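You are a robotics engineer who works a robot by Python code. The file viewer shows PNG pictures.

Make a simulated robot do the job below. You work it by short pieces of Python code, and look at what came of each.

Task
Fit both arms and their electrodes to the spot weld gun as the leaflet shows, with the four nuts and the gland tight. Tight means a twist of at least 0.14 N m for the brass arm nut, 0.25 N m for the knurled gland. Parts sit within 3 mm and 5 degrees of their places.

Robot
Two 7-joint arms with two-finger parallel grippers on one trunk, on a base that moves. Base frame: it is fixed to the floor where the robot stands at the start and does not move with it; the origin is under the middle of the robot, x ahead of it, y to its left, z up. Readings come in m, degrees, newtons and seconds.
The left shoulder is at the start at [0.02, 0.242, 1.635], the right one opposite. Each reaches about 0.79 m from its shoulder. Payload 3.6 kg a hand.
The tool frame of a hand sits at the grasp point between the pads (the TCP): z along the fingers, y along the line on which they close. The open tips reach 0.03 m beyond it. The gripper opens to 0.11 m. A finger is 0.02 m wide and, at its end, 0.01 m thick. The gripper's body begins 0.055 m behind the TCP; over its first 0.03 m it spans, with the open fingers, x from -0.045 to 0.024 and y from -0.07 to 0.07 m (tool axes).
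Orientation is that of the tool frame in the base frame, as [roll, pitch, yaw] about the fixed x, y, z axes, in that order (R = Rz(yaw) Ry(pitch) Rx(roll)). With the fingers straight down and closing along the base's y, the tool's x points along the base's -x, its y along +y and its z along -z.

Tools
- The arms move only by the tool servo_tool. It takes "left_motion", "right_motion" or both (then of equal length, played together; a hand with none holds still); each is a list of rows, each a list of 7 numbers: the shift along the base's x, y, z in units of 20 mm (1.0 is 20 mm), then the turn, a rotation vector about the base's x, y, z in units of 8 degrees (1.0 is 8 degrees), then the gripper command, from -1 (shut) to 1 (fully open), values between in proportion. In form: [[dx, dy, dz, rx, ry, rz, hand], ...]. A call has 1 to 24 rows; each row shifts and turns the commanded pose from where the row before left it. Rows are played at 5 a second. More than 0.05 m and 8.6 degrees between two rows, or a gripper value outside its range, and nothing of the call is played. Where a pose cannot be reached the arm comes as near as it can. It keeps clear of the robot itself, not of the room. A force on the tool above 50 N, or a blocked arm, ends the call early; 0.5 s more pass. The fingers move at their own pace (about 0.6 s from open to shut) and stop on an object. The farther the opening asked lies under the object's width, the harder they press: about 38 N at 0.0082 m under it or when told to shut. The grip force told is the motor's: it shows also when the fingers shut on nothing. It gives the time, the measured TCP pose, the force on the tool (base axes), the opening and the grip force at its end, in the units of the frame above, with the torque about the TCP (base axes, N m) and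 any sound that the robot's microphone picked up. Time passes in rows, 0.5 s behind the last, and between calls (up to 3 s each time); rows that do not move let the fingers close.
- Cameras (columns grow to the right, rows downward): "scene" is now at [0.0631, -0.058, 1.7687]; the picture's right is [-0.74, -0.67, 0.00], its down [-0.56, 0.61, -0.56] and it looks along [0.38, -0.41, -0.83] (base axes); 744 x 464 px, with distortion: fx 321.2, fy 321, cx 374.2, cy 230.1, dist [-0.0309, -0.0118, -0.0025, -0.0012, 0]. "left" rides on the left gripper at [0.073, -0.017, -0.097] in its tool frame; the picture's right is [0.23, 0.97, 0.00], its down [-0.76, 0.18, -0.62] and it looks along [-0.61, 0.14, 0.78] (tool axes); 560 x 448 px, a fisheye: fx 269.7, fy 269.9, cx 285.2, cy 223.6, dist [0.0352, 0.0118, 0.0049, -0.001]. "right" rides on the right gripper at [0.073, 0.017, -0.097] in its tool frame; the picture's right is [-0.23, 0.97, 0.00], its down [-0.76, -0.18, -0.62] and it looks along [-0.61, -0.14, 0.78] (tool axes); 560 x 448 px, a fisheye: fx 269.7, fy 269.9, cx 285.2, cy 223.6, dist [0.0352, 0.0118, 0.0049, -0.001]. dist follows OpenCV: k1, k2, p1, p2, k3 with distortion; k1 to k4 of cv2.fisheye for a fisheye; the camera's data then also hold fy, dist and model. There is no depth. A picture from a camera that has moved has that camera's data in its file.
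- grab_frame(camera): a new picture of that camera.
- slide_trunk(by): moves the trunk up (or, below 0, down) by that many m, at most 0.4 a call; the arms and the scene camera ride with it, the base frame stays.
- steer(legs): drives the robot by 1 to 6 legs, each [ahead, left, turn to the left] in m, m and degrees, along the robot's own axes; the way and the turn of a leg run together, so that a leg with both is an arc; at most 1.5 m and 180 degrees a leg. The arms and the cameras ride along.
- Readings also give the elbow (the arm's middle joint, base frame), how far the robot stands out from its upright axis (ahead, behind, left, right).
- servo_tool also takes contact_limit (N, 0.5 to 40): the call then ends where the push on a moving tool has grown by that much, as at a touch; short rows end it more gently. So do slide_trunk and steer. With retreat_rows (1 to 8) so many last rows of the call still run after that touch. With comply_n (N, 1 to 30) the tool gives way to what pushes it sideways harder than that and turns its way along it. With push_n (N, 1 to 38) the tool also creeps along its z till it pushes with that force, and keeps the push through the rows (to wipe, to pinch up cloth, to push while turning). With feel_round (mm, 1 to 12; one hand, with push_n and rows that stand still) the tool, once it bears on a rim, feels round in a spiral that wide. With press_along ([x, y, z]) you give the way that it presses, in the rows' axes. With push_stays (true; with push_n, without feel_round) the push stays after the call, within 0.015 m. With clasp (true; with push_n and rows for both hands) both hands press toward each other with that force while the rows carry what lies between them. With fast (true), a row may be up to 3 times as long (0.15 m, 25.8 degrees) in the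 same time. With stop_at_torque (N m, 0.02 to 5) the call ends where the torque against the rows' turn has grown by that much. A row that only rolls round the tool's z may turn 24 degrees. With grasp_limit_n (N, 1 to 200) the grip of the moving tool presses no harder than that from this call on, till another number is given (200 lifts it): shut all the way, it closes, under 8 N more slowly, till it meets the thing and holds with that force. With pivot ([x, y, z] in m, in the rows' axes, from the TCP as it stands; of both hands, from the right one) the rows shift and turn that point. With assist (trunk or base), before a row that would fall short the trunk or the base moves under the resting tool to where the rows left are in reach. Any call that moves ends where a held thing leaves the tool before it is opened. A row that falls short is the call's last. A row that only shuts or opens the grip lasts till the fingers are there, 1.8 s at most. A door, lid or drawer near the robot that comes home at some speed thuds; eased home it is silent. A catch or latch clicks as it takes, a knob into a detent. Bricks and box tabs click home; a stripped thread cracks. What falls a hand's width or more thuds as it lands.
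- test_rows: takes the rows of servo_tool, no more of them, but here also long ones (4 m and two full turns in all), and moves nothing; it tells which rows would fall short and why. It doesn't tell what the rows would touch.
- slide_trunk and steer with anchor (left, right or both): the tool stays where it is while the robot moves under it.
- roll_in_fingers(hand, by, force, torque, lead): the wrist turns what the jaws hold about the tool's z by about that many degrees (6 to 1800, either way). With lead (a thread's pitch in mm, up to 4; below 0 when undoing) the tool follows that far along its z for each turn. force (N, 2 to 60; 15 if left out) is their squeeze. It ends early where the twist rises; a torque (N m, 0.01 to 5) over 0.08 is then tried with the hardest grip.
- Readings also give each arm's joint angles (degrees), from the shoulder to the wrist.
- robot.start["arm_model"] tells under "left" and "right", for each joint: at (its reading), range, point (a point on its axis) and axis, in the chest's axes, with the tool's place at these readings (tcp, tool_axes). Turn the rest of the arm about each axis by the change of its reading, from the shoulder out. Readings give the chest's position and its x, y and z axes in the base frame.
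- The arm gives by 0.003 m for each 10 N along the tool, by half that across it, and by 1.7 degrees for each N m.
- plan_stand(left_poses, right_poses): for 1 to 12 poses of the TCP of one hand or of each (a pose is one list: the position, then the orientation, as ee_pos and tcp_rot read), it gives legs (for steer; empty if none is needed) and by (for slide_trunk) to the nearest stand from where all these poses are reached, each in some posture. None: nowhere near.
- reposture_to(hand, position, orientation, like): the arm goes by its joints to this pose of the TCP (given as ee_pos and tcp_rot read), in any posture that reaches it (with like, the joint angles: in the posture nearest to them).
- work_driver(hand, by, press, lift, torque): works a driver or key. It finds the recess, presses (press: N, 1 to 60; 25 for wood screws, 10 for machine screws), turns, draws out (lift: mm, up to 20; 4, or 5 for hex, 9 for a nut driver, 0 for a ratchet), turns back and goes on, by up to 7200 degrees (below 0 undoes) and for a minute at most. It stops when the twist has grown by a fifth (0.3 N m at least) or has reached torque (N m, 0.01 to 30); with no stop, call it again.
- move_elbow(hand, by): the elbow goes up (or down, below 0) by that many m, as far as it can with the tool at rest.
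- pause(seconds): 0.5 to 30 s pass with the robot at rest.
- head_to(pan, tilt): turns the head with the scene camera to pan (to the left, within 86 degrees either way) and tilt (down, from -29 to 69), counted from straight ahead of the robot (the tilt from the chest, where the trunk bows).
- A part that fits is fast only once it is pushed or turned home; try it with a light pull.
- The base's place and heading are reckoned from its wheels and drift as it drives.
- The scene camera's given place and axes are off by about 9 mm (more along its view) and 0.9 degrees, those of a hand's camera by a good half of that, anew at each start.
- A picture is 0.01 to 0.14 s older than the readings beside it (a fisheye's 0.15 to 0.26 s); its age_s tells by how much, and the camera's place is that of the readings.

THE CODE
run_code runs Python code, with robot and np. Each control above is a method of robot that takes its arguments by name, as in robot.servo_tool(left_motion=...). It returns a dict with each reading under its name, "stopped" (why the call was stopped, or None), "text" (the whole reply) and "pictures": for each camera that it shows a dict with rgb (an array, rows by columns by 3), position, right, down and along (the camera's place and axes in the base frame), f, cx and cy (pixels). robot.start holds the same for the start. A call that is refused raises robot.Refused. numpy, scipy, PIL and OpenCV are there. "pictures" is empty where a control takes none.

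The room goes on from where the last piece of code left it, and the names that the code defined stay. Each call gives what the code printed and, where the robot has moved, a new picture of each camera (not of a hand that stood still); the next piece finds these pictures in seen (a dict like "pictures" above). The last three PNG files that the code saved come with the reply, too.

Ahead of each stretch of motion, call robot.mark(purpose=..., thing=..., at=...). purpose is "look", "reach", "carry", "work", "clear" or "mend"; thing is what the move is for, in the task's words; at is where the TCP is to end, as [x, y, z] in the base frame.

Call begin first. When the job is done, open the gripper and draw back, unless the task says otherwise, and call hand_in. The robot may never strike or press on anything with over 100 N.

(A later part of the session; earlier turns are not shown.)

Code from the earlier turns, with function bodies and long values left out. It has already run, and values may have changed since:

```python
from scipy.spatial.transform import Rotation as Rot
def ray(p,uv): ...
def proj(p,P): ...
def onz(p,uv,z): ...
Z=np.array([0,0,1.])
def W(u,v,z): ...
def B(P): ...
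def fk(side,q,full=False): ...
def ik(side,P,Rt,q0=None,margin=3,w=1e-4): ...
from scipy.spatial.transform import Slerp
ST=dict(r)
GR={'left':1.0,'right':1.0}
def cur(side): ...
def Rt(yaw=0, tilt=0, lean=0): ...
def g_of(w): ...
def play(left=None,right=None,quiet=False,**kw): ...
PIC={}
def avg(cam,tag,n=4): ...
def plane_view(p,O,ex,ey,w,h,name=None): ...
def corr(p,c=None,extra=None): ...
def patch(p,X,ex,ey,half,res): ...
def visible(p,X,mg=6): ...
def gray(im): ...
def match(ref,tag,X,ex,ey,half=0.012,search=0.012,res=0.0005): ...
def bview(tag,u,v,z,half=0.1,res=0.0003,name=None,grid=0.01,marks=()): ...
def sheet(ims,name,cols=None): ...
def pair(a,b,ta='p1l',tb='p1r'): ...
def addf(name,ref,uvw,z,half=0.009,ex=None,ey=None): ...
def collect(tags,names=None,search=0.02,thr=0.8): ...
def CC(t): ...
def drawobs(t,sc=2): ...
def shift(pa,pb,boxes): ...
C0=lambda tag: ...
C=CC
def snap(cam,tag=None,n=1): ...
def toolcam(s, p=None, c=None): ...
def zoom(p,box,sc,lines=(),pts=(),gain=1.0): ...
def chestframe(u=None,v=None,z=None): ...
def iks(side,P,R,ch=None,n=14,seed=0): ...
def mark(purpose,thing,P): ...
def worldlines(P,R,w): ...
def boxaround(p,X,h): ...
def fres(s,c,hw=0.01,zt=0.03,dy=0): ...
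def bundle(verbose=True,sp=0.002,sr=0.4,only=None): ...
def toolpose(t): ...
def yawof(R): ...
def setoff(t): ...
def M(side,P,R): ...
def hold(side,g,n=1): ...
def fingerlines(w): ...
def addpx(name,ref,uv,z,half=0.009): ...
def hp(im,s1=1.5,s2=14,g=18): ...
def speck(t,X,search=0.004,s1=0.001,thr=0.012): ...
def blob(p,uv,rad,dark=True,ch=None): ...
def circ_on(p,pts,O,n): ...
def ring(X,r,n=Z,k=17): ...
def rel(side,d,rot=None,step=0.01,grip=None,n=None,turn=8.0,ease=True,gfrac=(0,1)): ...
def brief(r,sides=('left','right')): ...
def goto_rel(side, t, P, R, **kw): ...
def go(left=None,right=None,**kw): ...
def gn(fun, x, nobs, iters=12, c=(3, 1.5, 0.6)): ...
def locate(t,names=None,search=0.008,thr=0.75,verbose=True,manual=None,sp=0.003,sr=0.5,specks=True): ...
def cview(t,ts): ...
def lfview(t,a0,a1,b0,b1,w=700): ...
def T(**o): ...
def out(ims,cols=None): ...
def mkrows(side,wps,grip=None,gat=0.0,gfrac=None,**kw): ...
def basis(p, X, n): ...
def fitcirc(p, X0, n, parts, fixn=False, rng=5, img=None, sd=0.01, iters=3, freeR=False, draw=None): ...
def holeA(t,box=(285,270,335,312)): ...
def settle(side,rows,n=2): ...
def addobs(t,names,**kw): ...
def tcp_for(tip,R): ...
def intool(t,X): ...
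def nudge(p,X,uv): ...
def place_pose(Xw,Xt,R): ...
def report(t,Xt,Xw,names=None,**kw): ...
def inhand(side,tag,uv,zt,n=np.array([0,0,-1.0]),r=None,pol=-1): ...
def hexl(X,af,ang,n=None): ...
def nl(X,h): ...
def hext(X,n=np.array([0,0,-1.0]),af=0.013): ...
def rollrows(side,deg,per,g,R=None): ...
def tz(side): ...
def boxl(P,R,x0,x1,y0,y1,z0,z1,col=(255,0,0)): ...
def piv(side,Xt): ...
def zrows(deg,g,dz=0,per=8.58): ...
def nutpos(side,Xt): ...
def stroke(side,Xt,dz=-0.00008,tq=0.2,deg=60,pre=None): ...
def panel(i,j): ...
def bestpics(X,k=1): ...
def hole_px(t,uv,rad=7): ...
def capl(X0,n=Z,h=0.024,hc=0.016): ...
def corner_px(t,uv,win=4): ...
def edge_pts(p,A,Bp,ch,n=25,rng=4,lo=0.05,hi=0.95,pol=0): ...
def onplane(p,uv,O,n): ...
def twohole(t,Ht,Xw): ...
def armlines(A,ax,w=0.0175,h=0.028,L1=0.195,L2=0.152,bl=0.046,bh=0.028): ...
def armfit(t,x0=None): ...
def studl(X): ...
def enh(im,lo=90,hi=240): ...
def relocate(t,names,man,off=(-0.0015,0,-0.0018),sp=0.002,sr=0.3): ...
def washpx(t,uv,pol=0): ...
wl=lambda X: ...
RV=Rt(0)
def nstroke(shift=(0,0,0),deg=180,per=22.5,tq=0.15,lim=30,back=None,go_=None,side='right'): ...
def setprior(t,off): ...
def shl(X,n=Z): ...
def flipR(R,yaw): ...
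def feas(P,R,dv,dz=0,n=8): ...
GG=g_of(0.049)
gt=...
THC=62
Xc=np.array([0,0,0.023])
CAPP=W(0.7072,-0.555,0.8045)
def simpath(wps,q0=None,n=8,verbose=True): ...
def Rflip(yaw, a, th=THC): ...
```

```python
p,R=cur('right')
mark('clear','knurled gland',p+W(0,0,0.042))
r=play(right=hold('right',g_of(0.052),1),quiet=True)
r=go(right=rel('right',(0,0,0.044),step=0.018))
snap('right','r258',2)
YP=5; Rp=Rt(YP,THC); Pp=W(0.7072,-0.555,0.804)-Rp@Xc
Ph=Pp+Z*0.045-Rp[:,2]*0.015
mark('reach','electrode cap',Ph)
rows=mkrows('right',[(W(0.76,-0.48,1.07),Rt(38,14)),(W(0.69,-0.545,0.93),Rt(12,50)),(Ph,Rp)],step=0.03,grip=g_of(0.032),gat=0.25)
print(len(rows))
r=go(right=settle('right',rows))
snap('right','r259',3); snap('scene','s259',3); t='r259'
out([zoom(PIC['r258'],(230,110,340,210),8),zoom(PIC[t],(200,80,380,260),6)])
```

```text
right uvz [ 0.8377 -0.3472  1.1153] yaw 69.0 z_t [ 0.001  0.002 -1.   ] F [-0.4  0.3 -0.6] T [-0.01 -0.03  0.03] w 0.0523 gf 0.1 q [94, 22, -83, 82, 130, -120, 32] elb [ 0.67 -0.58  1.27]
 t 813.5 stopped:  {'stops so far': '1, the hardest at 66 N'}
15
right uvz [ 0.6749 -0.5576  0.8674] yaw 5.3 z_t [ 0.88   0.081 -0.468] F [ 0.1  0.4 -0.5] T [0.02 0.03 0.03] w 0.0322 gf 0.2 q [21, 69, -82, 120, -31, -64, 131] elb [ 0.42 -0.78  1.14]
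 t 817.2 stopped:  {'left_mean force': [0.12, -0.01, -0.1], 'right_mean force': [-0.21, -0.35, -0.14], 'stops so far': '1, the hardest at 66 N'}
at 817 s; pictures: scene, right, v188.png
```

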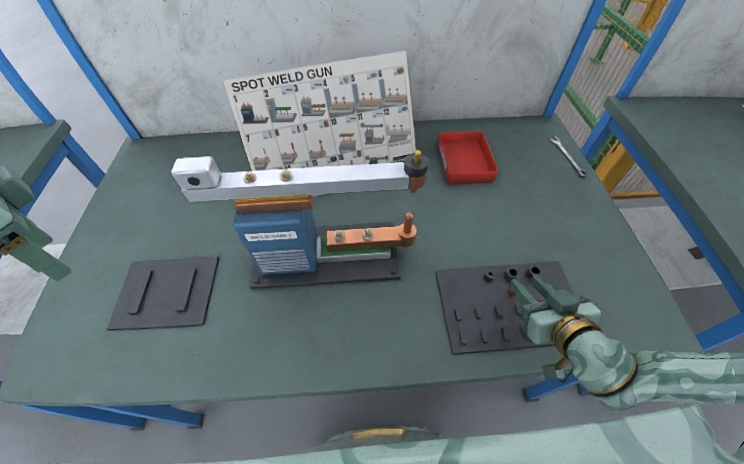

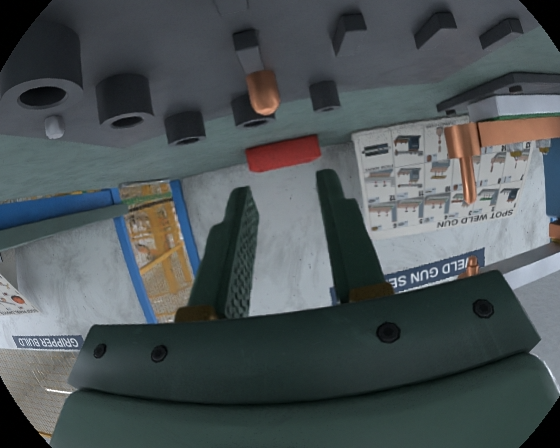

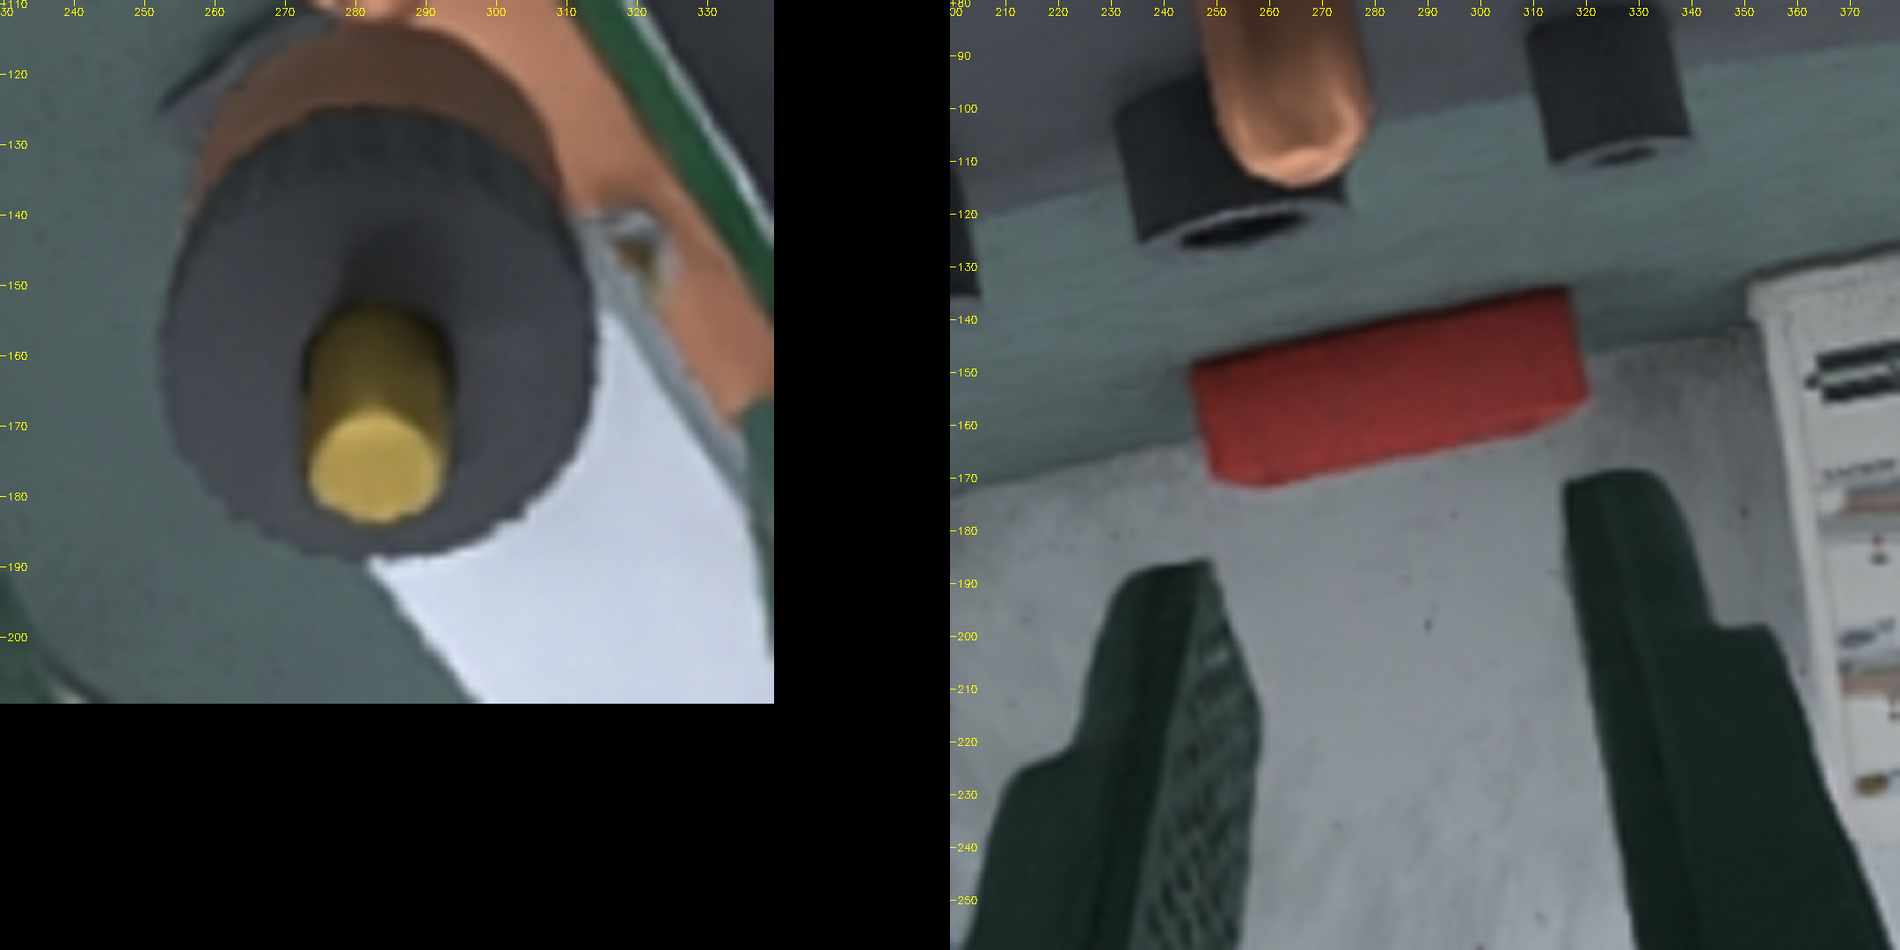

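```python
RZ=lambda a: Rot.from_euler('z',a,degrees=True).as_matrix()
def Rcap(yaw,th,roll):
    # fingers heading 'yaw', th from straight down (over 90: pointing up); roll 0 = camera underneath, +-180 = camera on top
    return Rt(yaw,th)@RZ(roll)
print(B(Rcap(5,62,180)[:,0]),B(Rcap(5,62,180)[:,2]))
Rp=Rcap(5,62,-180); Pp=W(0.7072,-0.555,0.804)-Rp@Xc
p,R=cur('right')
q=simpath([(p+Z*0.012,Rcap(5,62,-90)),(p,Rp),(Pp,Rp)])
for ywf in (0,10,25):
    Rf=Rcap(ywf,118,0); Pf=W(0.838,-0.346,0.9575)-Rf@Xc
    print('=== place yaw',ywf,feas(Pf,Rf,0,n=14))
    for sg in (1,-1):
        print(' roll',sg)
        simpath([(Pp+Z*0.07,Rp),(W(0.72,-0.51,0.95),Rcap(5+(ywf-5)/3,81,-180+sg*60)),(W(0.74,-0.44,0.975),Rcap(5+(ywf-5)*2/3,100,-180+sg*120)),(Pf-W(0.06,0.01,-0.005),Rf),(Pf,Rf)],q0=q,n=6)
```

```text
1 -0.557  0.841] wr [ 0.514 -0.572  0.93 ] el [ 0.47 -0.76  1.14]
[45, 60, -114, 108, -29, -72, -31] e0.0000 tcp [ 0.687 -0.557  0.815] wr [ 0.52  -0.571  0.904] el [ 0.48 -0.75  1.13]
=== place yaw 0 ok [32, 30, -79, 79, -64, -95, 160][0.507, -0.54, 1.018] | [36, 30, -85, 79, 61, 100, -80][0.52, -0.542, 1.027] | [1, -5, -4, 79, -11, 50, -22][0.38, -0.377, 0.957]
 roll 1
[48, 65, -113, 116, -27, -72, -36] e0.0000 tcp [ 0.687 -0.557  0.85 ] wr [ 0.52  -0.571  0.939] el [ 0.47 -0.77  1.15]
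[52, 70, -113, 123, -24, -72, -41] e0.0000 tcp [ 0.687 -0.557  0.885] wr [ 0.52  -0.571  0.974] el [ 0.46 -0.78  1.17]
[46, 68, -106, 124, -30, -76, -9] e0.0000 tcp [ 0.703 -0.533  0.917] wr [ 0.524 -0.555  0.977] el [ 0.46 -0.77  1.16]
[39, 63, -96, 124, -31, -86, 19] e0.0000 tcp [ 0.72 -0.51  0.95] wr [ 0.533 -0.521  0.98 ] el [ 0.46 -0.76  1.13]
[34, 56, -90, 120, -41, -88, 50] e0.0000 tcp [ 0.73  -0.475  0.962] wr [ 0.541 -0.492  0.96 ] el [ 0.47 -0.74  1.09]
[28, 46, -83, 114, -47, -92, 78] e0.0000 tcp [ 0.74  -0.44   0.975] wr [ 0.553 -0.445  0.942] el [ 0.47 -0.7   1.05]
[26, 36, -80, 101, -60, -92, 112] e0.0000 tcp [ 0.749 -0.398  0.963] wr [ 0.57  -0.409  0.901] el [ 0.47 -0.65  1.02]
[24, 23, -77, 85, -69, -97, 149] e0.0000 tcp [ 0.758 -0.356  0.952] wr [ 0.59  -0.356  0.862] el [ 0.48 -0.59  0.99]
[27, 20, -76, 79, -69, -95, 151] e0.0000 tcp [ 0.788 -0.351  0.949] wr [ 0.62  -0.351  0.86 ] el [ 0.49 -0.58  0.99]
[30, 17, -75, 72, -69, -93, 153] e0.0000 tcp [ 0.818 -0.346  0.947] wr [ 0.65  -0.346  0.857] el [ 0.51 -0.56  1.  ]
 roll -1
[48, 65, -113, 116, -27, -72, -36] e0.0000 tcp [ 0.687 -0.557  0.85 ] wr [ 0.52  -0.571  0.939] el [ 0.47 -0.77  1.15]
[52, 70, -113, 123, -24, -72, -41] e0.0000 tcp [ 0.687 -0.557  0.885] wr [ 0.52  -0.571  0.974] el [ 0.46 -0.78  1.17]
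[54, 64, -115, 125, -21, -88, -66] e0.0000 tcp [ 0.703 -0.533  0.917] wr [ 0.524 -0.538  0.978] el [ 0.48 -0.76  1.15]
[59, 60, -119, 124, -23, -97, -90] e0.0000 tcp [ 0.72 -0.51  0.95] wr [ 0.533 -0.521  0.98 ] el [ 0.51 -0.75  1.15]
[57, 50, -119, 120, -18, -114, -113] e0.0000 tcp [ 0.73  -0.475  0.962] wr [ 0.54  -0.475  0.962] el [ 0.54 -0.72  1.12]
[60, 41, -122, 114, -16, -126, -136] e0.0000 tcp [ 0.74  -0.44   0.975] wr [ 0.553 -0.445  0.942] el [ 0.57 -0.68  1.11]
[56, 29, -120, 100, -9, -139, -157] e0.0000 tcp [ 0.749 -0.398  0.963] wr [ 0.569 -0.393  0.902] el [ 0.59 -0.62  1.08]
[58, 16, -127, 85, 5, -154, -169] e0.0000 tcp [ 0.758 -0.356  0.952] wr [ 0.59  -0.356  0.862] el [ 0.6  -0.56  1.07]
[60, 13, -129, 79, 6, -149, -169] e0.0000 tcp [ 0.788 -0.351  0.949] wr [ 0.62  -0.351  0.86 ] el [ 0.61 -0.54  1.08]
[62, 9, -131, 72, 7, -143, -168] e0.0000 tcp [ 0.818 -0.346  0.947] wr [ 0.65  -0.346  0.857] el [ 0.62 -0.52  1.08]
=== place yaw 10 ok [32, 34, -78, 79, -74, -87, 166][0.502, -0.559, 1.026] | [38, 35, -88, 79, 59, 94, -68][0.523, -0.561, 1.04] | [2, 5, -12, 79, -161, -49, -169][0.386, -0.43, 0.956]
 roll 1
[48, 65, -113, 116, -27, -72, -36] e0.0000 tcp [ 0.687 -0.557  0.85 ] wr [ 0.52  -0.571  0.939] el [ 0.47 -0.77  1.15]
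[52, 70, -113, 123, -24, -72, -41] e0.0000 tcp [ 0.687 -0.557  0.885] wr [ 0.52  -0.571  0.974] el [ 0.46 -0.78  1.17]
[47, 69, -106, 124, -32, -73, -9] e0.0000 tcp [ 0.703 -0.533  0.917] wr [ 0.526 -0.56   0.978] el [ 0.46 -0.78  1.16]
[41, 65, -98, 124, -35, -81, 20] e0.0000 tcp [ 0.72 -0.51  0.95] wr [ 0.534 -0.532  0.98 ] el [ 0.46 -0.76  1.14]
[36, 59, -93, 120, -45, -82, 51] e0.0000 tcp [ 0.73  -0.475  0.962] wr [ 0.543 -0.508  0.962] el [ 0.47 -0.75  1.11]
[31, 50, -86, 114, -52, -86, 81] e0.0000 tcp [ 0.74  -0.44   0.975] wr [ 0.555 -0.467  0.942] el [ 0.47 -0.71  1.07]
[29, 40, -84, 102, -64, -86, 117] e0.0000 tcp [ 0.749 -0.4    0.963] wr [ 0.573 -0.436  0.902] el [ 0.48 -0.68  1.04]
[27, 28, -81, 87, -73, -91, 154] e0.0000 tcp [ 0.758 -0.36   0.952] wr [ 0.593 -0.389  0.862] el [ 0.49 -0.62  1.  ]
[30, 25, -80, 82, -73, -89, 156] e0.0000 tcp [ 0.788 -0.355  0.949] wr [ 0.623 -0.384  0.86 ] el [ 0.5 -0.6  1. ]
[33, 22, -80, 75, -73, -87, 159] e0.0000 tcp [ 0.818 -0.35   0.947] wr [ 0.653 -0.379  0.857] el [ 0.52 -0.59  1.01]
 roll -1
[48, 65, -113, 116, -27, -72, -36] e0.0000 tcp [ 0.687 -0.557  0.85 ] wr [ 0.52  -0.571  0.939] el [ 0.47 -0.77  1.15]
[52, 70, -113, 123, -24, -72, -41] e0.0000 tcp [ 0.687 -0.557  0.885] wr [ 0.52  -0.571  0.974] el [ 0.46 -0.78  1.17]
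[54, 65, -116, 124, -23, -86, -65] e0.0000 tcp [ 0.703 -0.533  0.917] wr [ 0.523 -0.543  0.977] el [ 0.48 -0.77  1.16]
[60, 61, -121, 124, -28, -92, -90] e0.0000 tcp [ 0.72 -0.51  0.95] wr [ 0.534 -0.532  0.98 ] el [ 0.5  -0.76  1.16]
[59, 52, -121, 120, -25, -108, -114] e0.0000 tcp [ 0.73  -0.475  0.962] wr [ 0.541 -0.491  0.96 ] el [ 0.54 -0.72  1.13]
[63, 43, -126, 114, -25, -117, -137] e0.0000 tcp [ 0.74  -0.44   0.975] wr [ 0.555 -0.467  0.942] el [ 0.57 -0.69  1.12]
[59, 32, -125, 102, -19, -130, -158] e0.0000 tcp [ 0.749 -0.4    0.963] wr [ 0.571 -0.42   0.901] el [ 0.59 -0.64  1.09]
[62, 18, -134, 87, -4, -146, -169] e0.0000 tcp [ 0.758 -0.36   0.952] wr [ 0.593 -0.389  0.862] el [ 0.61 -0.57  1.09]
[64, 15, -135, 81, -3, -141, -168] e0.0000 tcp [ 0.788 -0.355  0.949] wr [ 0.623 -0.384  0.86 ] el [ 0.62 -0.56  1.09]
[65, 12, -136, 75, -2, -136, -167] e0.0000 tcp [ 0.818 -0.35   0.947] wr [ 0.653 -0.379  0.857] el [ 0.63 -0.54  1.1 ]
=== place yaw 25 ok [42, 39, -93, 77, 52, 88, -49][0.53, -0.58, 1.059] | [9, 22, -28, 77, -148, -55, -161][0.418, -0.511, 0.976] | [11, -20, 34, 77, 134, -80, -104][0.426, -0.318, 0.974]
 roll 1
[48, 65, -113, 116, -27, -72, -36] e0.0000 tcp [ 0.687 -0.557  0.85 ] wr [ 0.52  -0.571  0.939] el [ 0.47 -0.77  1.15]
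[52, 70, -113, 123, -24, -72, -41] e0.0000 tcp [ 0.687 -0.557  0.885] wr [ 0.52  -0.571  0.974] el [ 0.46 -0.78  1.17]
[48, 70, -107, 124, -35, -69, -10] e0.0000 tcp [ 0.703 -0.533  0.917] wr [ 0.528 -0.568  0.98 ] el [ 0.46 -0.78  1.17]
[43, 67, -100, 123, -41, -74, 21] e0.0000 tcp [ 0.72 -0.51  0.95] wr [ 0.536 -0.548  0.98 ] el [ 0.46 -0.77  1.15]
[40, 62, -96, 119, -52, -72, 54] e0.0000 tcp [ 0.73  -0.475  0.962] wr [ 0.549 -0.532  0.964] el [ 0.47 -0.76  1.13]
[36, 54, -91, 113, -60, -77, 87] e0.0000 tcp [ 0.74  -0.44   0.975] wr [ 0.562 -0.499  0.942] el [ 0.48 -0.73  1.09]
[35, 46, -90, 102, -73, -77, 126] e0.0000 tcp [ 0.75  -0.402  0.963] wr [ 0.585 -0.476  0.904] el [ 0.49 -0.7   1.06]
[33, 35, -87, 88, -81, -84, 166] e0.0000 tcp [ 0.76  -0.365  0.952] wr [ 0.608 -0.435  0.862] el [ 0.5  -0.65  1.03]
[36, 32, -86, 82, -81, -83, 169] e0.0000 tcp [ 0.79  -0.36   0.949] wr [ 0.638 -0.43   0.86 ] el [ 0.52 -0.63  1.03]
[32, 29, -77, 78, -90, -74, 169] e0.0024 tcp [ 0.81  -0.356  0.948] wr [ 0.656 -0.426  0.861] el [ 0.51 -0.62  1.02]
[32, 28, -76, 77, -90, -73, 169] e0.0044 tcp [ 0.82  -0.355  0.947] wr [ 0.665 -0.424  0.862] el [ 0.51 -0.62  1.02]
 roll -1
[48, 65, -113, 116, -27, -72, -36] e0.0000 tcp [ 0.687 -0.557  0.85 ] wr [ 0.52  -0.571  0.939] el [ 0.47 -0.77  1.15]
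[52, 70, -113, 123, -24, -72, -41] e0.0000 tcp [ 0.687 -0.557  0.885] wr [ 0.52  -0.571  0.974] el [ 0.46 -0.78  1.17]
[55, 66, -117, 124, -27, -82, -65] e0.0000 tcp [ 0.703 -0.533  0.917] wr [ 0.523 -0.551  0.975] el [ 0.48 -0.77  1.16]
[62, 64, -123, 123, -35, -84, -91] e0.0000 tcp [ 0.72 -0.51  0.95] wr [ 0.536 -0.548  0.98 ] el [ 0.5  -0.76  1.17]
[62, 55, -124, 119, -35, -98, -113] e0.0000 tcp [ 0.73  -0.475  0.962] wr [ 0.545 -0.516  0.958] el [ 0.53 -0.74  1.15]
[66, 47, -129, 113, -38, -104, -136] e0.0000 tcp [ 0.74  -0.44   0.975] wr [ 0.562 -0.499  0.942] el [ 0.56 -0.71  1.14]
[62, 36, -128, 101, -36, -116, -157] e0.0000 tcp [ 0.75  -0.402  0.963] wr [ 0.581 -0.46   0.899] el [ 0.59 -0.66  1.11]
[66, 22, -139, 88, -23, -132, -169] e0.0000 tcp [ 0.76  -0.365  0.952] wr [ 0.608 -0.435  0.862] el [ 0.62 -0.59  1.1 ]
[67, 20, -139, 82, -22, -128, -167] e0.0000 tcp [ 0.79  -0.36   0.949] wr [ 0.638 -0.43   0.86 ] el [ 0.63 -0.58  1.11]
[67, 17, -139, 75, -22, -124, -165] e0.0000 tcp [ 0.82  -0.355  0.947] wr [ 0.668 -0.425  0.857] el [ 0.63 -0.57  1.11]
at 817 s; pictures: none, as the robot has not moved
```

```python
p,R=cur('right'); mark('reach','electrode cap',Pp)
rows=rollrows('right',-180,20,GR['right'],Rcap(5,62,0))
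r=go(right=settle('right',rows))
snap('right','r260',3); snap('scene','s260',3); t='r260'
setprior(t,(-0.001,0,-0.0015))
XA=W(0.7072,-0.555,0.787)
print(proj(C(t),np.array([XA,XA+0.024*Z])))
rib=lambda u,v:[W(u-0.012,v-0.004,0.7965),W(u+0.012,v-0.004,0.7965),W(u+0.012,v+0.004,0.7965),W(u-0.012,v+0.004,0.7965),W(u-0.012,v-0.004,0.7965)]
L=capl(XA)+[rib(0.668,v) for v in (-0.431,-0.473,-0.515,-0.556)]+[ring(W(0.745,-0.566,0.805),0.0145),ring(W(0.745,-0.616,0.805),0.0145),ring(W(0.745,-0.516,0.805),0.009),ring(W(0.668,-0.616,0.805),0.0125)]
out([zoom(C(t),(150,170,420,330),6,lines=L,gain=1.3)])
```

```text
right uvz [ 0.6732 -0.5555  0.8666] yaw -174.8 z_t [ 0.88   0.077 -0.468] F [-0.   0.3  0.1] T [-0.03  0.02  0.  ] w 0.0322 gf 0.1 q [50, 68, -116, 121, -26, -75, -37] elb [ 0.47 -0.77  1.16]
 t 819.7 stopped:  {'left_mean force': [-0.12, -0.03, 0.12], 'right_mean force': [0.01, 0.19, -0.01], 'stops so far': '1, the hardest at 66 N'}
[[301.977  221.5596]
 [296.9186 207.3772]]
at 820 s; pictures: scene, right, v189.png
```

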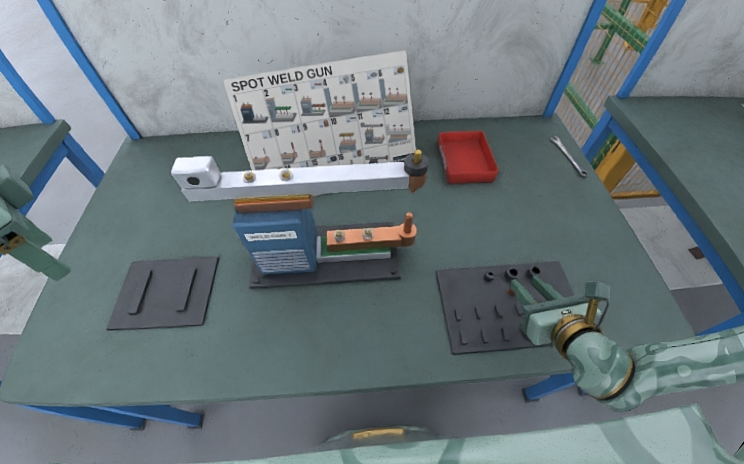

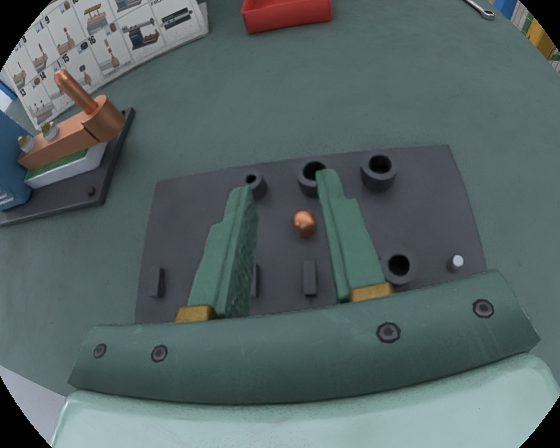

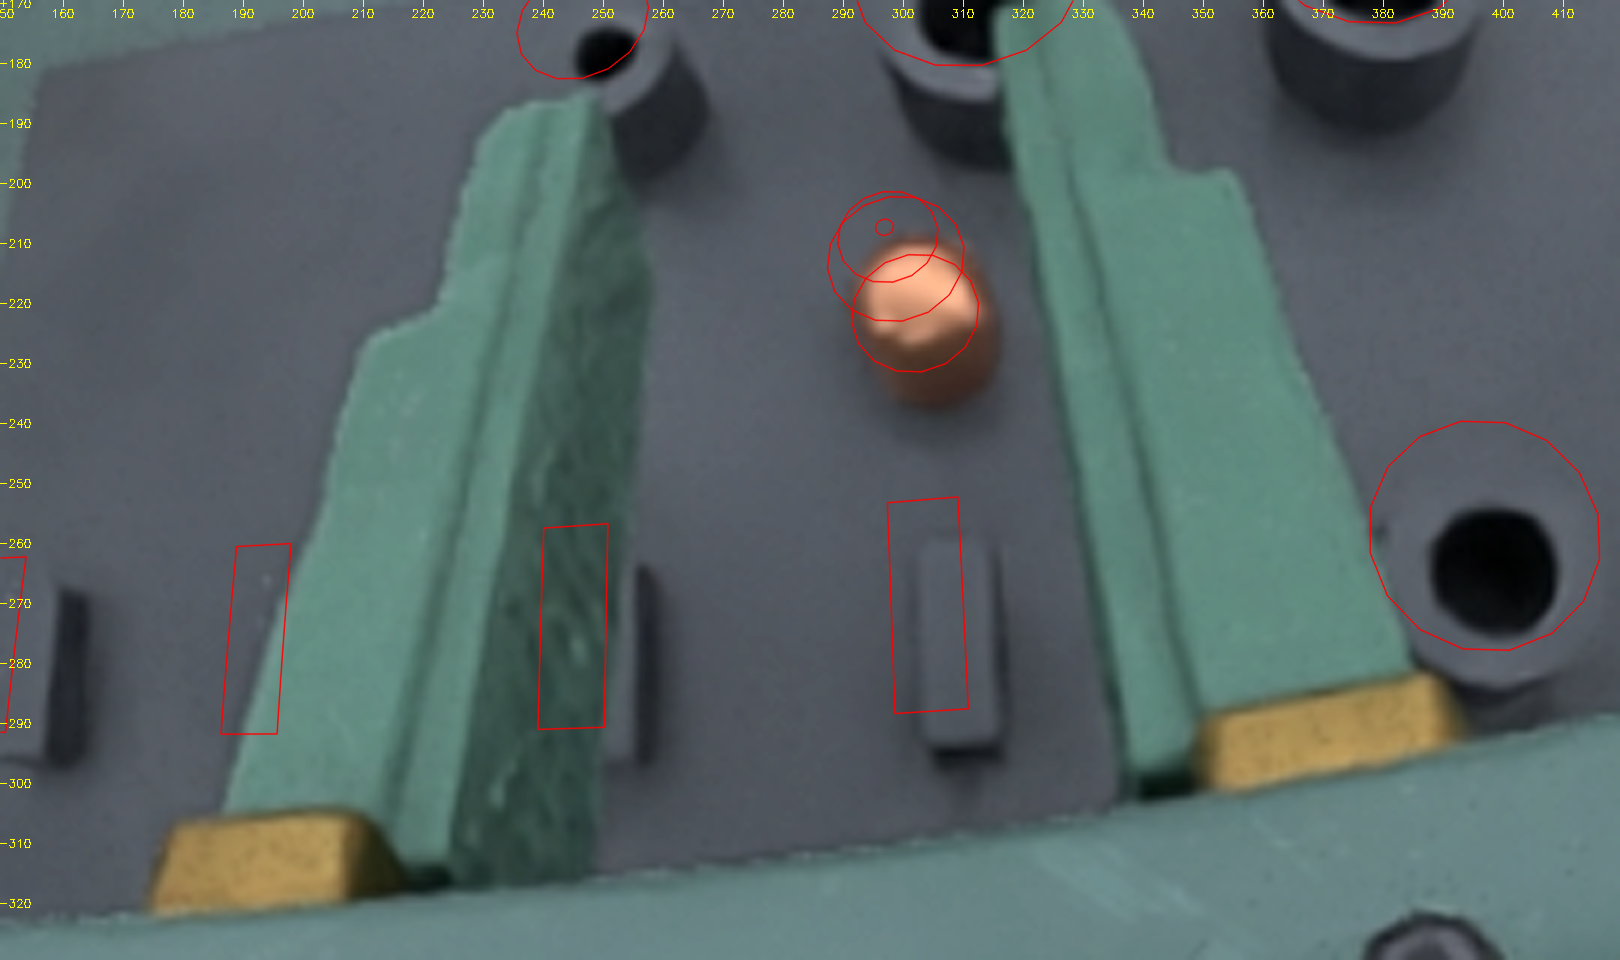

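```python
for tt in ('r259','r260'): setprior(tt,(0,0,0))
def sph(tt,uv,r=0.008,a0=0,a1=359):
    pc=C(tt); d=ray(pc,np.array(uv,float)); X=pc['position']+d*np.linalg.norm(XA-pc['position'])
    return X,d
print(T(r259=(264.3,100.7),r260=(302.8,220.3)))
print('holder hole (0.745,-0.566,0.805):',T(r259=(254.3,122.6),r260=(313.0,174.5)))
print('holder hole (0.745,-0.516):',T(r259=(326.8,108.5),r260=(250.3,178.5)))
print('holder hole (0.668,-0.616):',T(r259=(127,121.5),r260=(398.5,264.6)))
Xd=W(*T(r259=(264.3,100.7),r260=(302.8,220.3))[0]); XA2=Xd-0.016*Z
for tt in ('r259','r260'): print(B(toolpose(tt)[0]),B(PIC[tt]['tcp']))
out([zoom(C('r259'),(225,25,305,130),9,lines=capl(XA2)),zoom(C('r260'),(275,195,335,300),9,lines=capl(XA2))])
```

```text
(array([ 0.702 , -0.5575,  0.8046]), [0.1, 0.1])
holder hole (0.745,-0.566,0.805): (array([ 0.7358, -0.5675,  0.8075]), [0.5, 0.5])
holder hole (0.745,-0.516): (array([ 0.7401, -0.5193,  0.8067]), [0.2, 0.2])
holder hole (0.668,-0.616): (array([ 0.665 , -0.6158,  0.8072]), [0.8, 0.5])
[ 0.6761 -0.5587  0.8675] [ 0.6749 -0.5576  0.8674]
[ 0.6726 -0.5571  0.8653] [ 0.6732 -0.5555  0.8666]
at 820 s; pictures: v190.png
```

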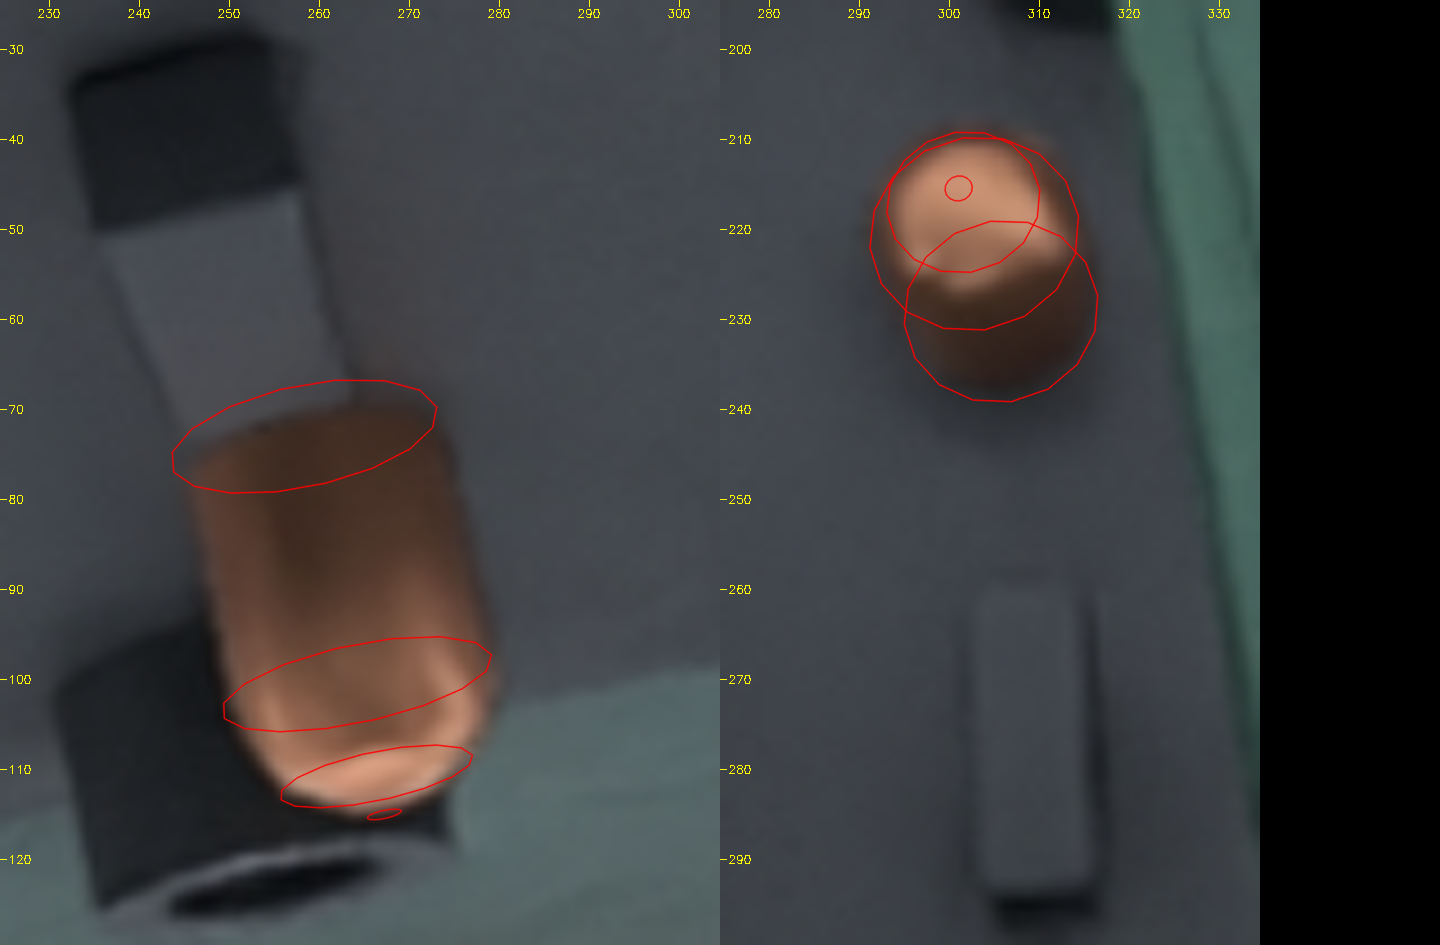

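```python
Pp=W(0.702,-0.5575,0.8062)-Rp@Xc; mark('reach','electrode cap',Pp)
r=go(right=settle('right',goto_rel('right','r260',Pp,Rp,step=0.008)),contact_limit=3)
snap('right','r261',3); t='r261'; setprior(t,(0,0,0))
print(B(toolpose(t)[0]),B(Pp))
print(T(r259=(264.3,100.7),r260=(302.8,220.3)))
out([zoom(C(t),(225,155,345,260),9,lines=capl(XA2),gain=1.3)])
```

```text
right uvz [ 0.6838 -0.5592  0.8199] yaw -175.0 z_t [ 0.879  0.077 -0.471] F [-0.8 -0.1  0.2] T [ 0.04 -0.01 -0.01] w 0.0322 gf 0.0 q [46, 61, -115, 110, -29, -73, -31] elb [ 0.48 -0.76  1.13]
 t 822.3 stopped:  {'left_mean force': [0.5, -0.11, -0.57], 'right_mean force': [-0.1, -0.35, 0.07], 'stops so far': '1, the hardest at 66 N'}
[ 0.6828 -0.5602  0.8177] [ 0.6818 -0.5593  0.817 ]
(array([ 0.702 , -0.5575,  0.8046]), [0.1, 0.1])
at 822 s; pictures: scene, right, v191.png
```

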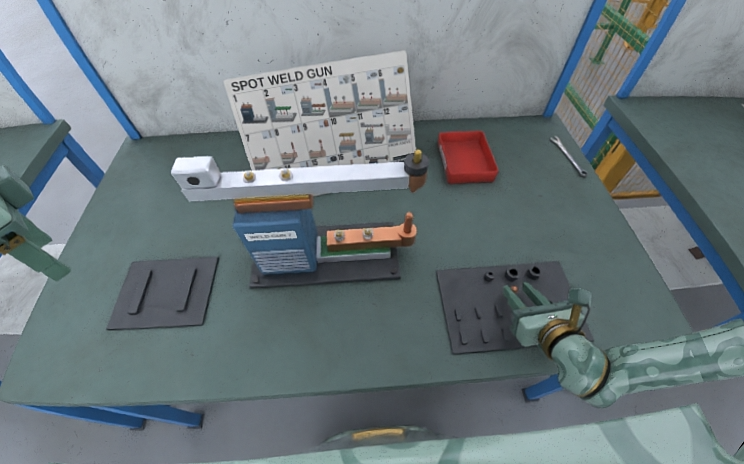

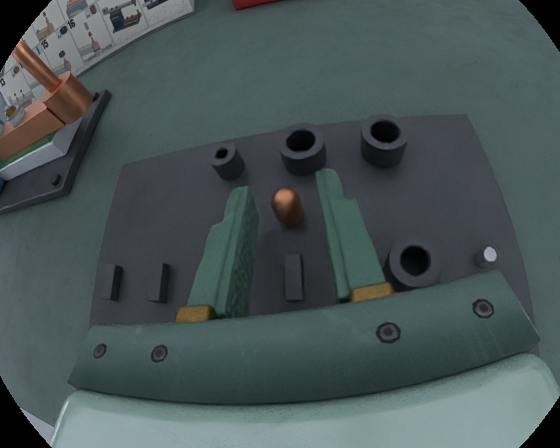

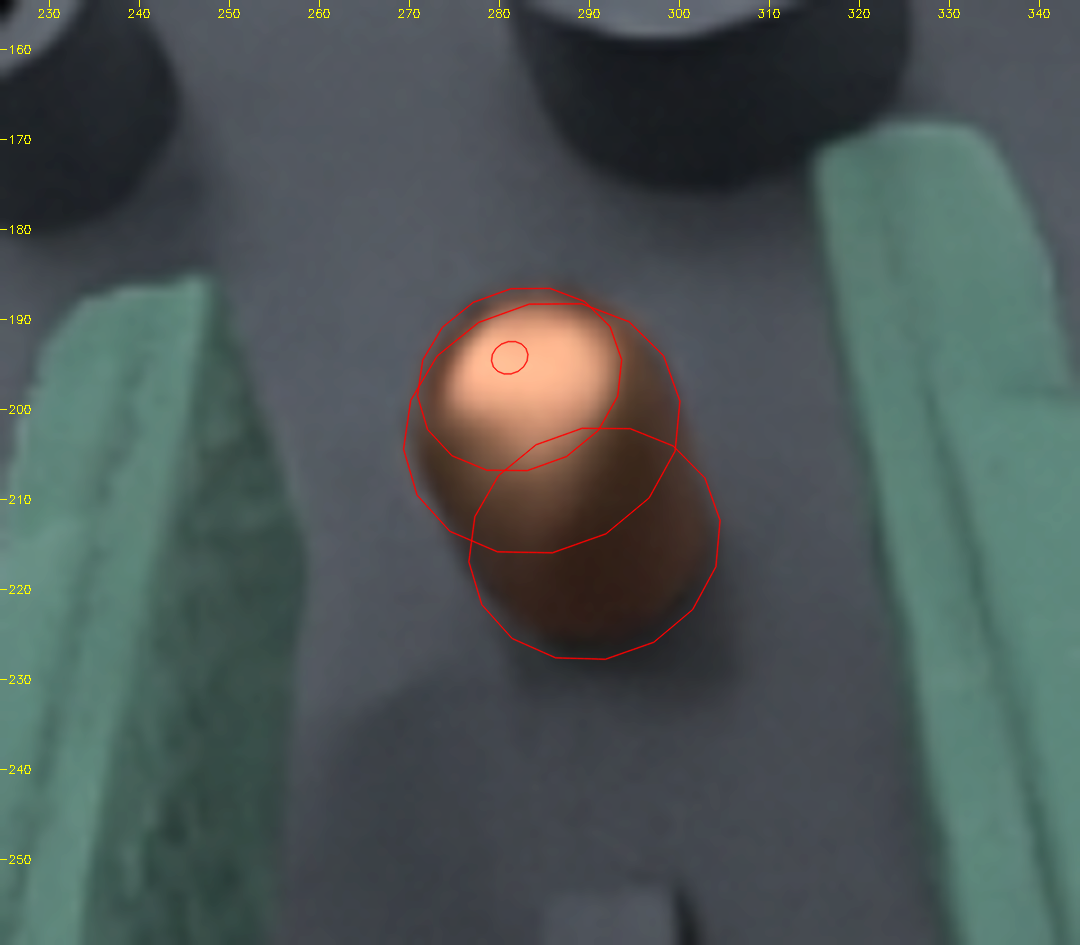

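```python
print('dome centre in tool',intool(t,Xd)*1e3)
r=play(right=[[0,0,-0.0012/0.02,0,0,0,GR['right']]],contact_limit=3)
r=play(right=hold('right',-1,1),grasp_limit_n=200)
snap('right','r262',3)
pg,Rg=cur('right'); UPT=Rg.T@Z; print('world up in tool',UPT)
if 0.013<ST['right_grip_width']<0.0175:
    mark('carry','electrode cap',W(0.818,-0.346,0.947))
    r=go(right=settle('right',rel('right',(0,0,0.022),n=3),1),contact_limit=8)
snap('right','r263',3); t='r263'; tc=toolcam('right',PIC[t])
Xdt=intool('r261',Xd)+Rg.T@(Z*0.0012); Xdt[1]=0; print(Xdt*1e3)
out([zoom(toolcam('right',PIC[k]),(250,165,325,245),11,lines=capl(Xdt-0.0145*UPT,UPT,0.0225,0.0145),gain=1.5) for k in ('r262','r263')])
```

```text
dome centre in tool [-2.4457 -1.0355 23.2498]
right uvz [ 0.6831 -0.5591  0.8181] yaw -175.1 z_t [ 0.88   0.076 -0.469] F [ 0.6  0.3 -0.1] T [ 0.01 -0.01  0.  ] w 0.0322 gf 0.0 q [46, 61, -115, 109, -29, -73, -31] elb [ 0.48 -0.75  1.13]
 t 822.9 stopped:  {'stops so far': '1, the hardest at 66 N'}
right uvz [ 0.683  -0.5588  0.8184] yaw -175.1 z_t [ 0.88   0.076 -0.469] F [ 0.1 -0.4  0. ] T [ 0.01  0.04 -0.01] w 0.0145 gf 37.8 q [46, 61, -115, 109, -29, -73, -31] elb [ 0.48 -0.75  1.13]
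 t 823.4 stopped:  {'left_mean force': [-0.3, -0.04, -0.07], 'right_mean force': [0.12, 0.15, -0.24], 'stops so far': '1, the hardest at 66 N'}
world up in tool [ 0.8829 -0.0008 -0.4695]
right uvz [ 0.6825 -0.5587  0.8398] yaw -175.1 z_t [ 0.88   0.076 -0.469] F [-0.2  0.2  0.1] T [ 0.    0.   -0.01] w 0.0145 gf 37.7 q [48, 64, -114, 114, -28, -73, -34] elb [ 0.47 -0.76  1.14]
 t 824.8 stopped:  {'stops so far': '1, the hardest at 66 N'}
[-1.3862  0.     22.6864]
at 825 s; pictures: scene, right, v192.png
```

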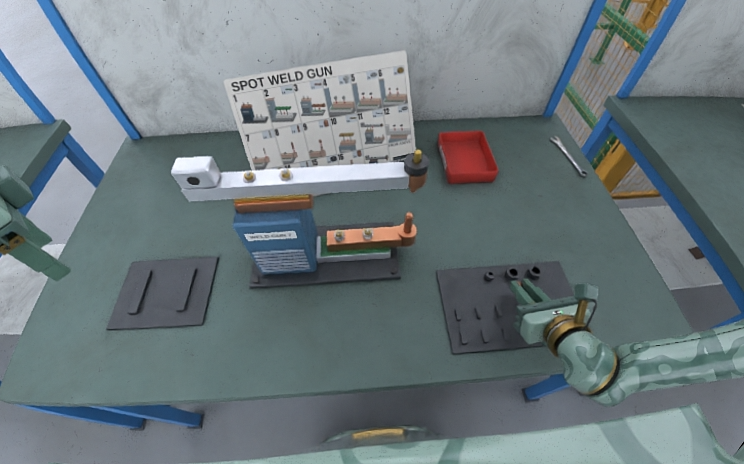

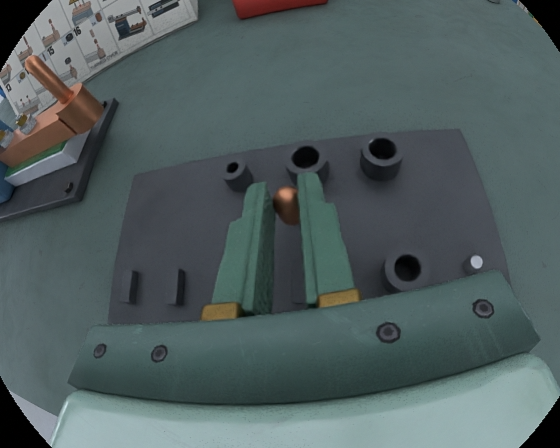

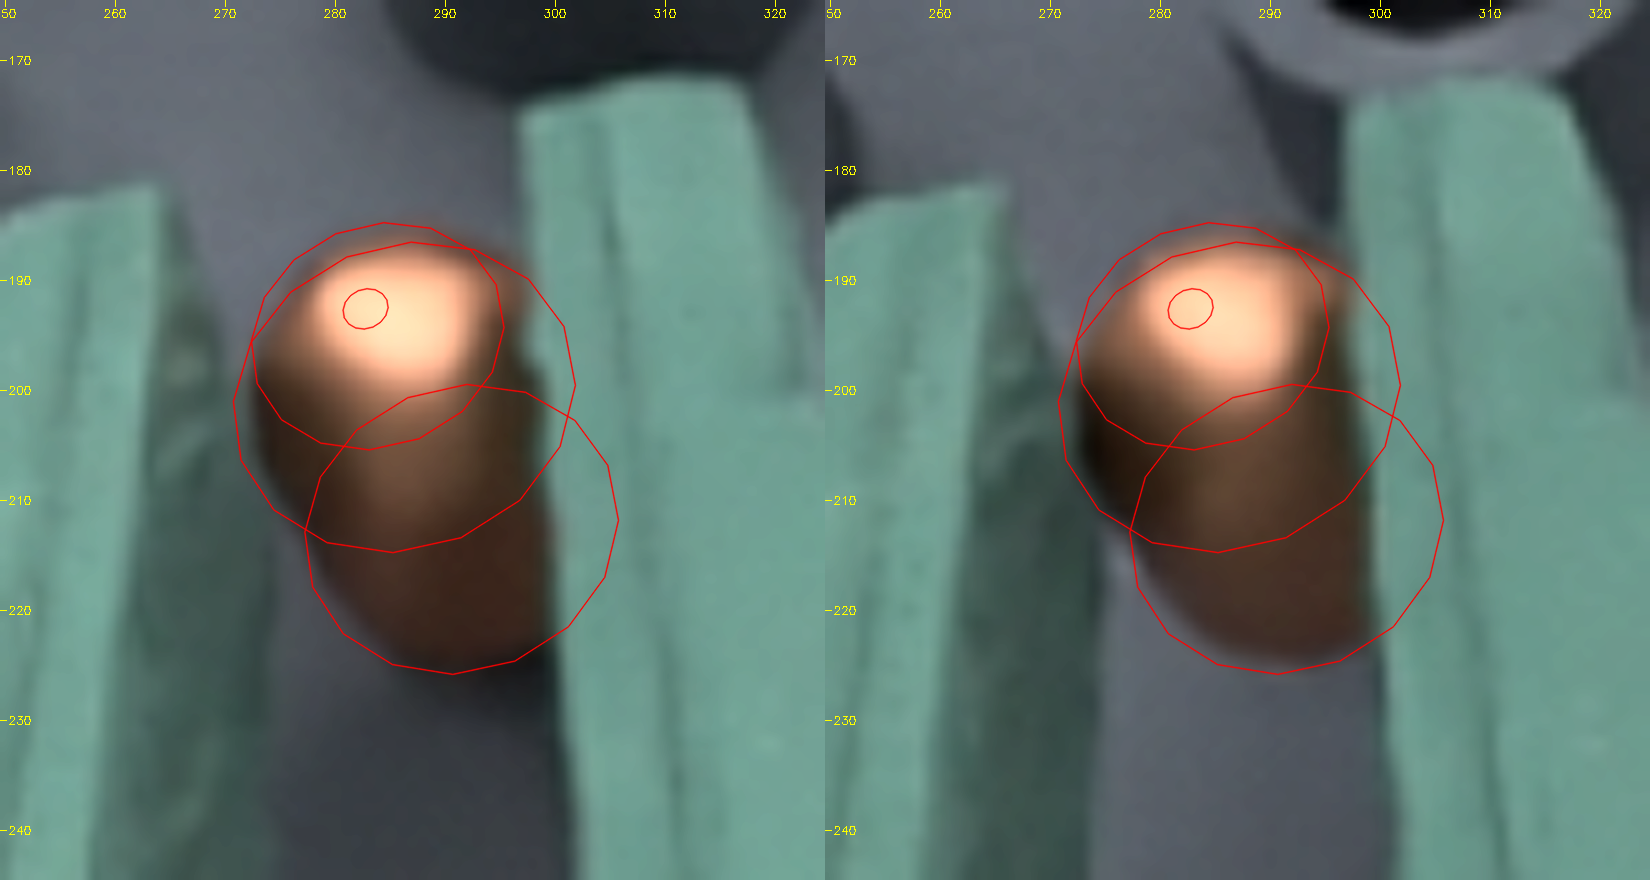

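```python
def boxl(P,R,lo,hi):
    c=np.array([[x,y,z] for x in (lo[0],hi[0]) for y in (lo[1],hi[1]) for z in (lo[2],hi[2])]); c=P+c@R.T
    return [[c[a],c[b]] for a,b in ((0,1),(2,3),(4,5),(6,7),(0,2),(1,3),(4,6),(5,7),(0,4),(1,5),(2,6),(3,7))]
p6,R6=PIC['r256']['tcp'],PIC['r256']['Rt']
L=[(l,(255,255,0)) for l in boxl(p6,R6,(0.06,0.0,-0.125),(0.10,0.035,-0.085))]+[[p6,p6-0.19*R6[:,2]]]
snap('scene','s263',3); ps=C('s263')
print('plate corners',[B(onz(ps,uv,0.792)).round(3) for uv in ((401,277),(251,286))], 'mat corner',[B(onz(ps,uv,0.787)).round(3) for uv in ((437,270),(452,353))])
out([zoom(C('s256'),(380,40,530,140),7,lines=L),zoom(ps,(340,190,480,360),5)])
```

```text
plate corners [array([ 0.76 , -0.328,  0.792]), array([ 0.764, -0.007,  0.792])] mat corner [array([ 0.773, -0.409,  0.787]), array([ 0.595, -0.405,  0.787])]
at 825 s; pictures: v193.png
```

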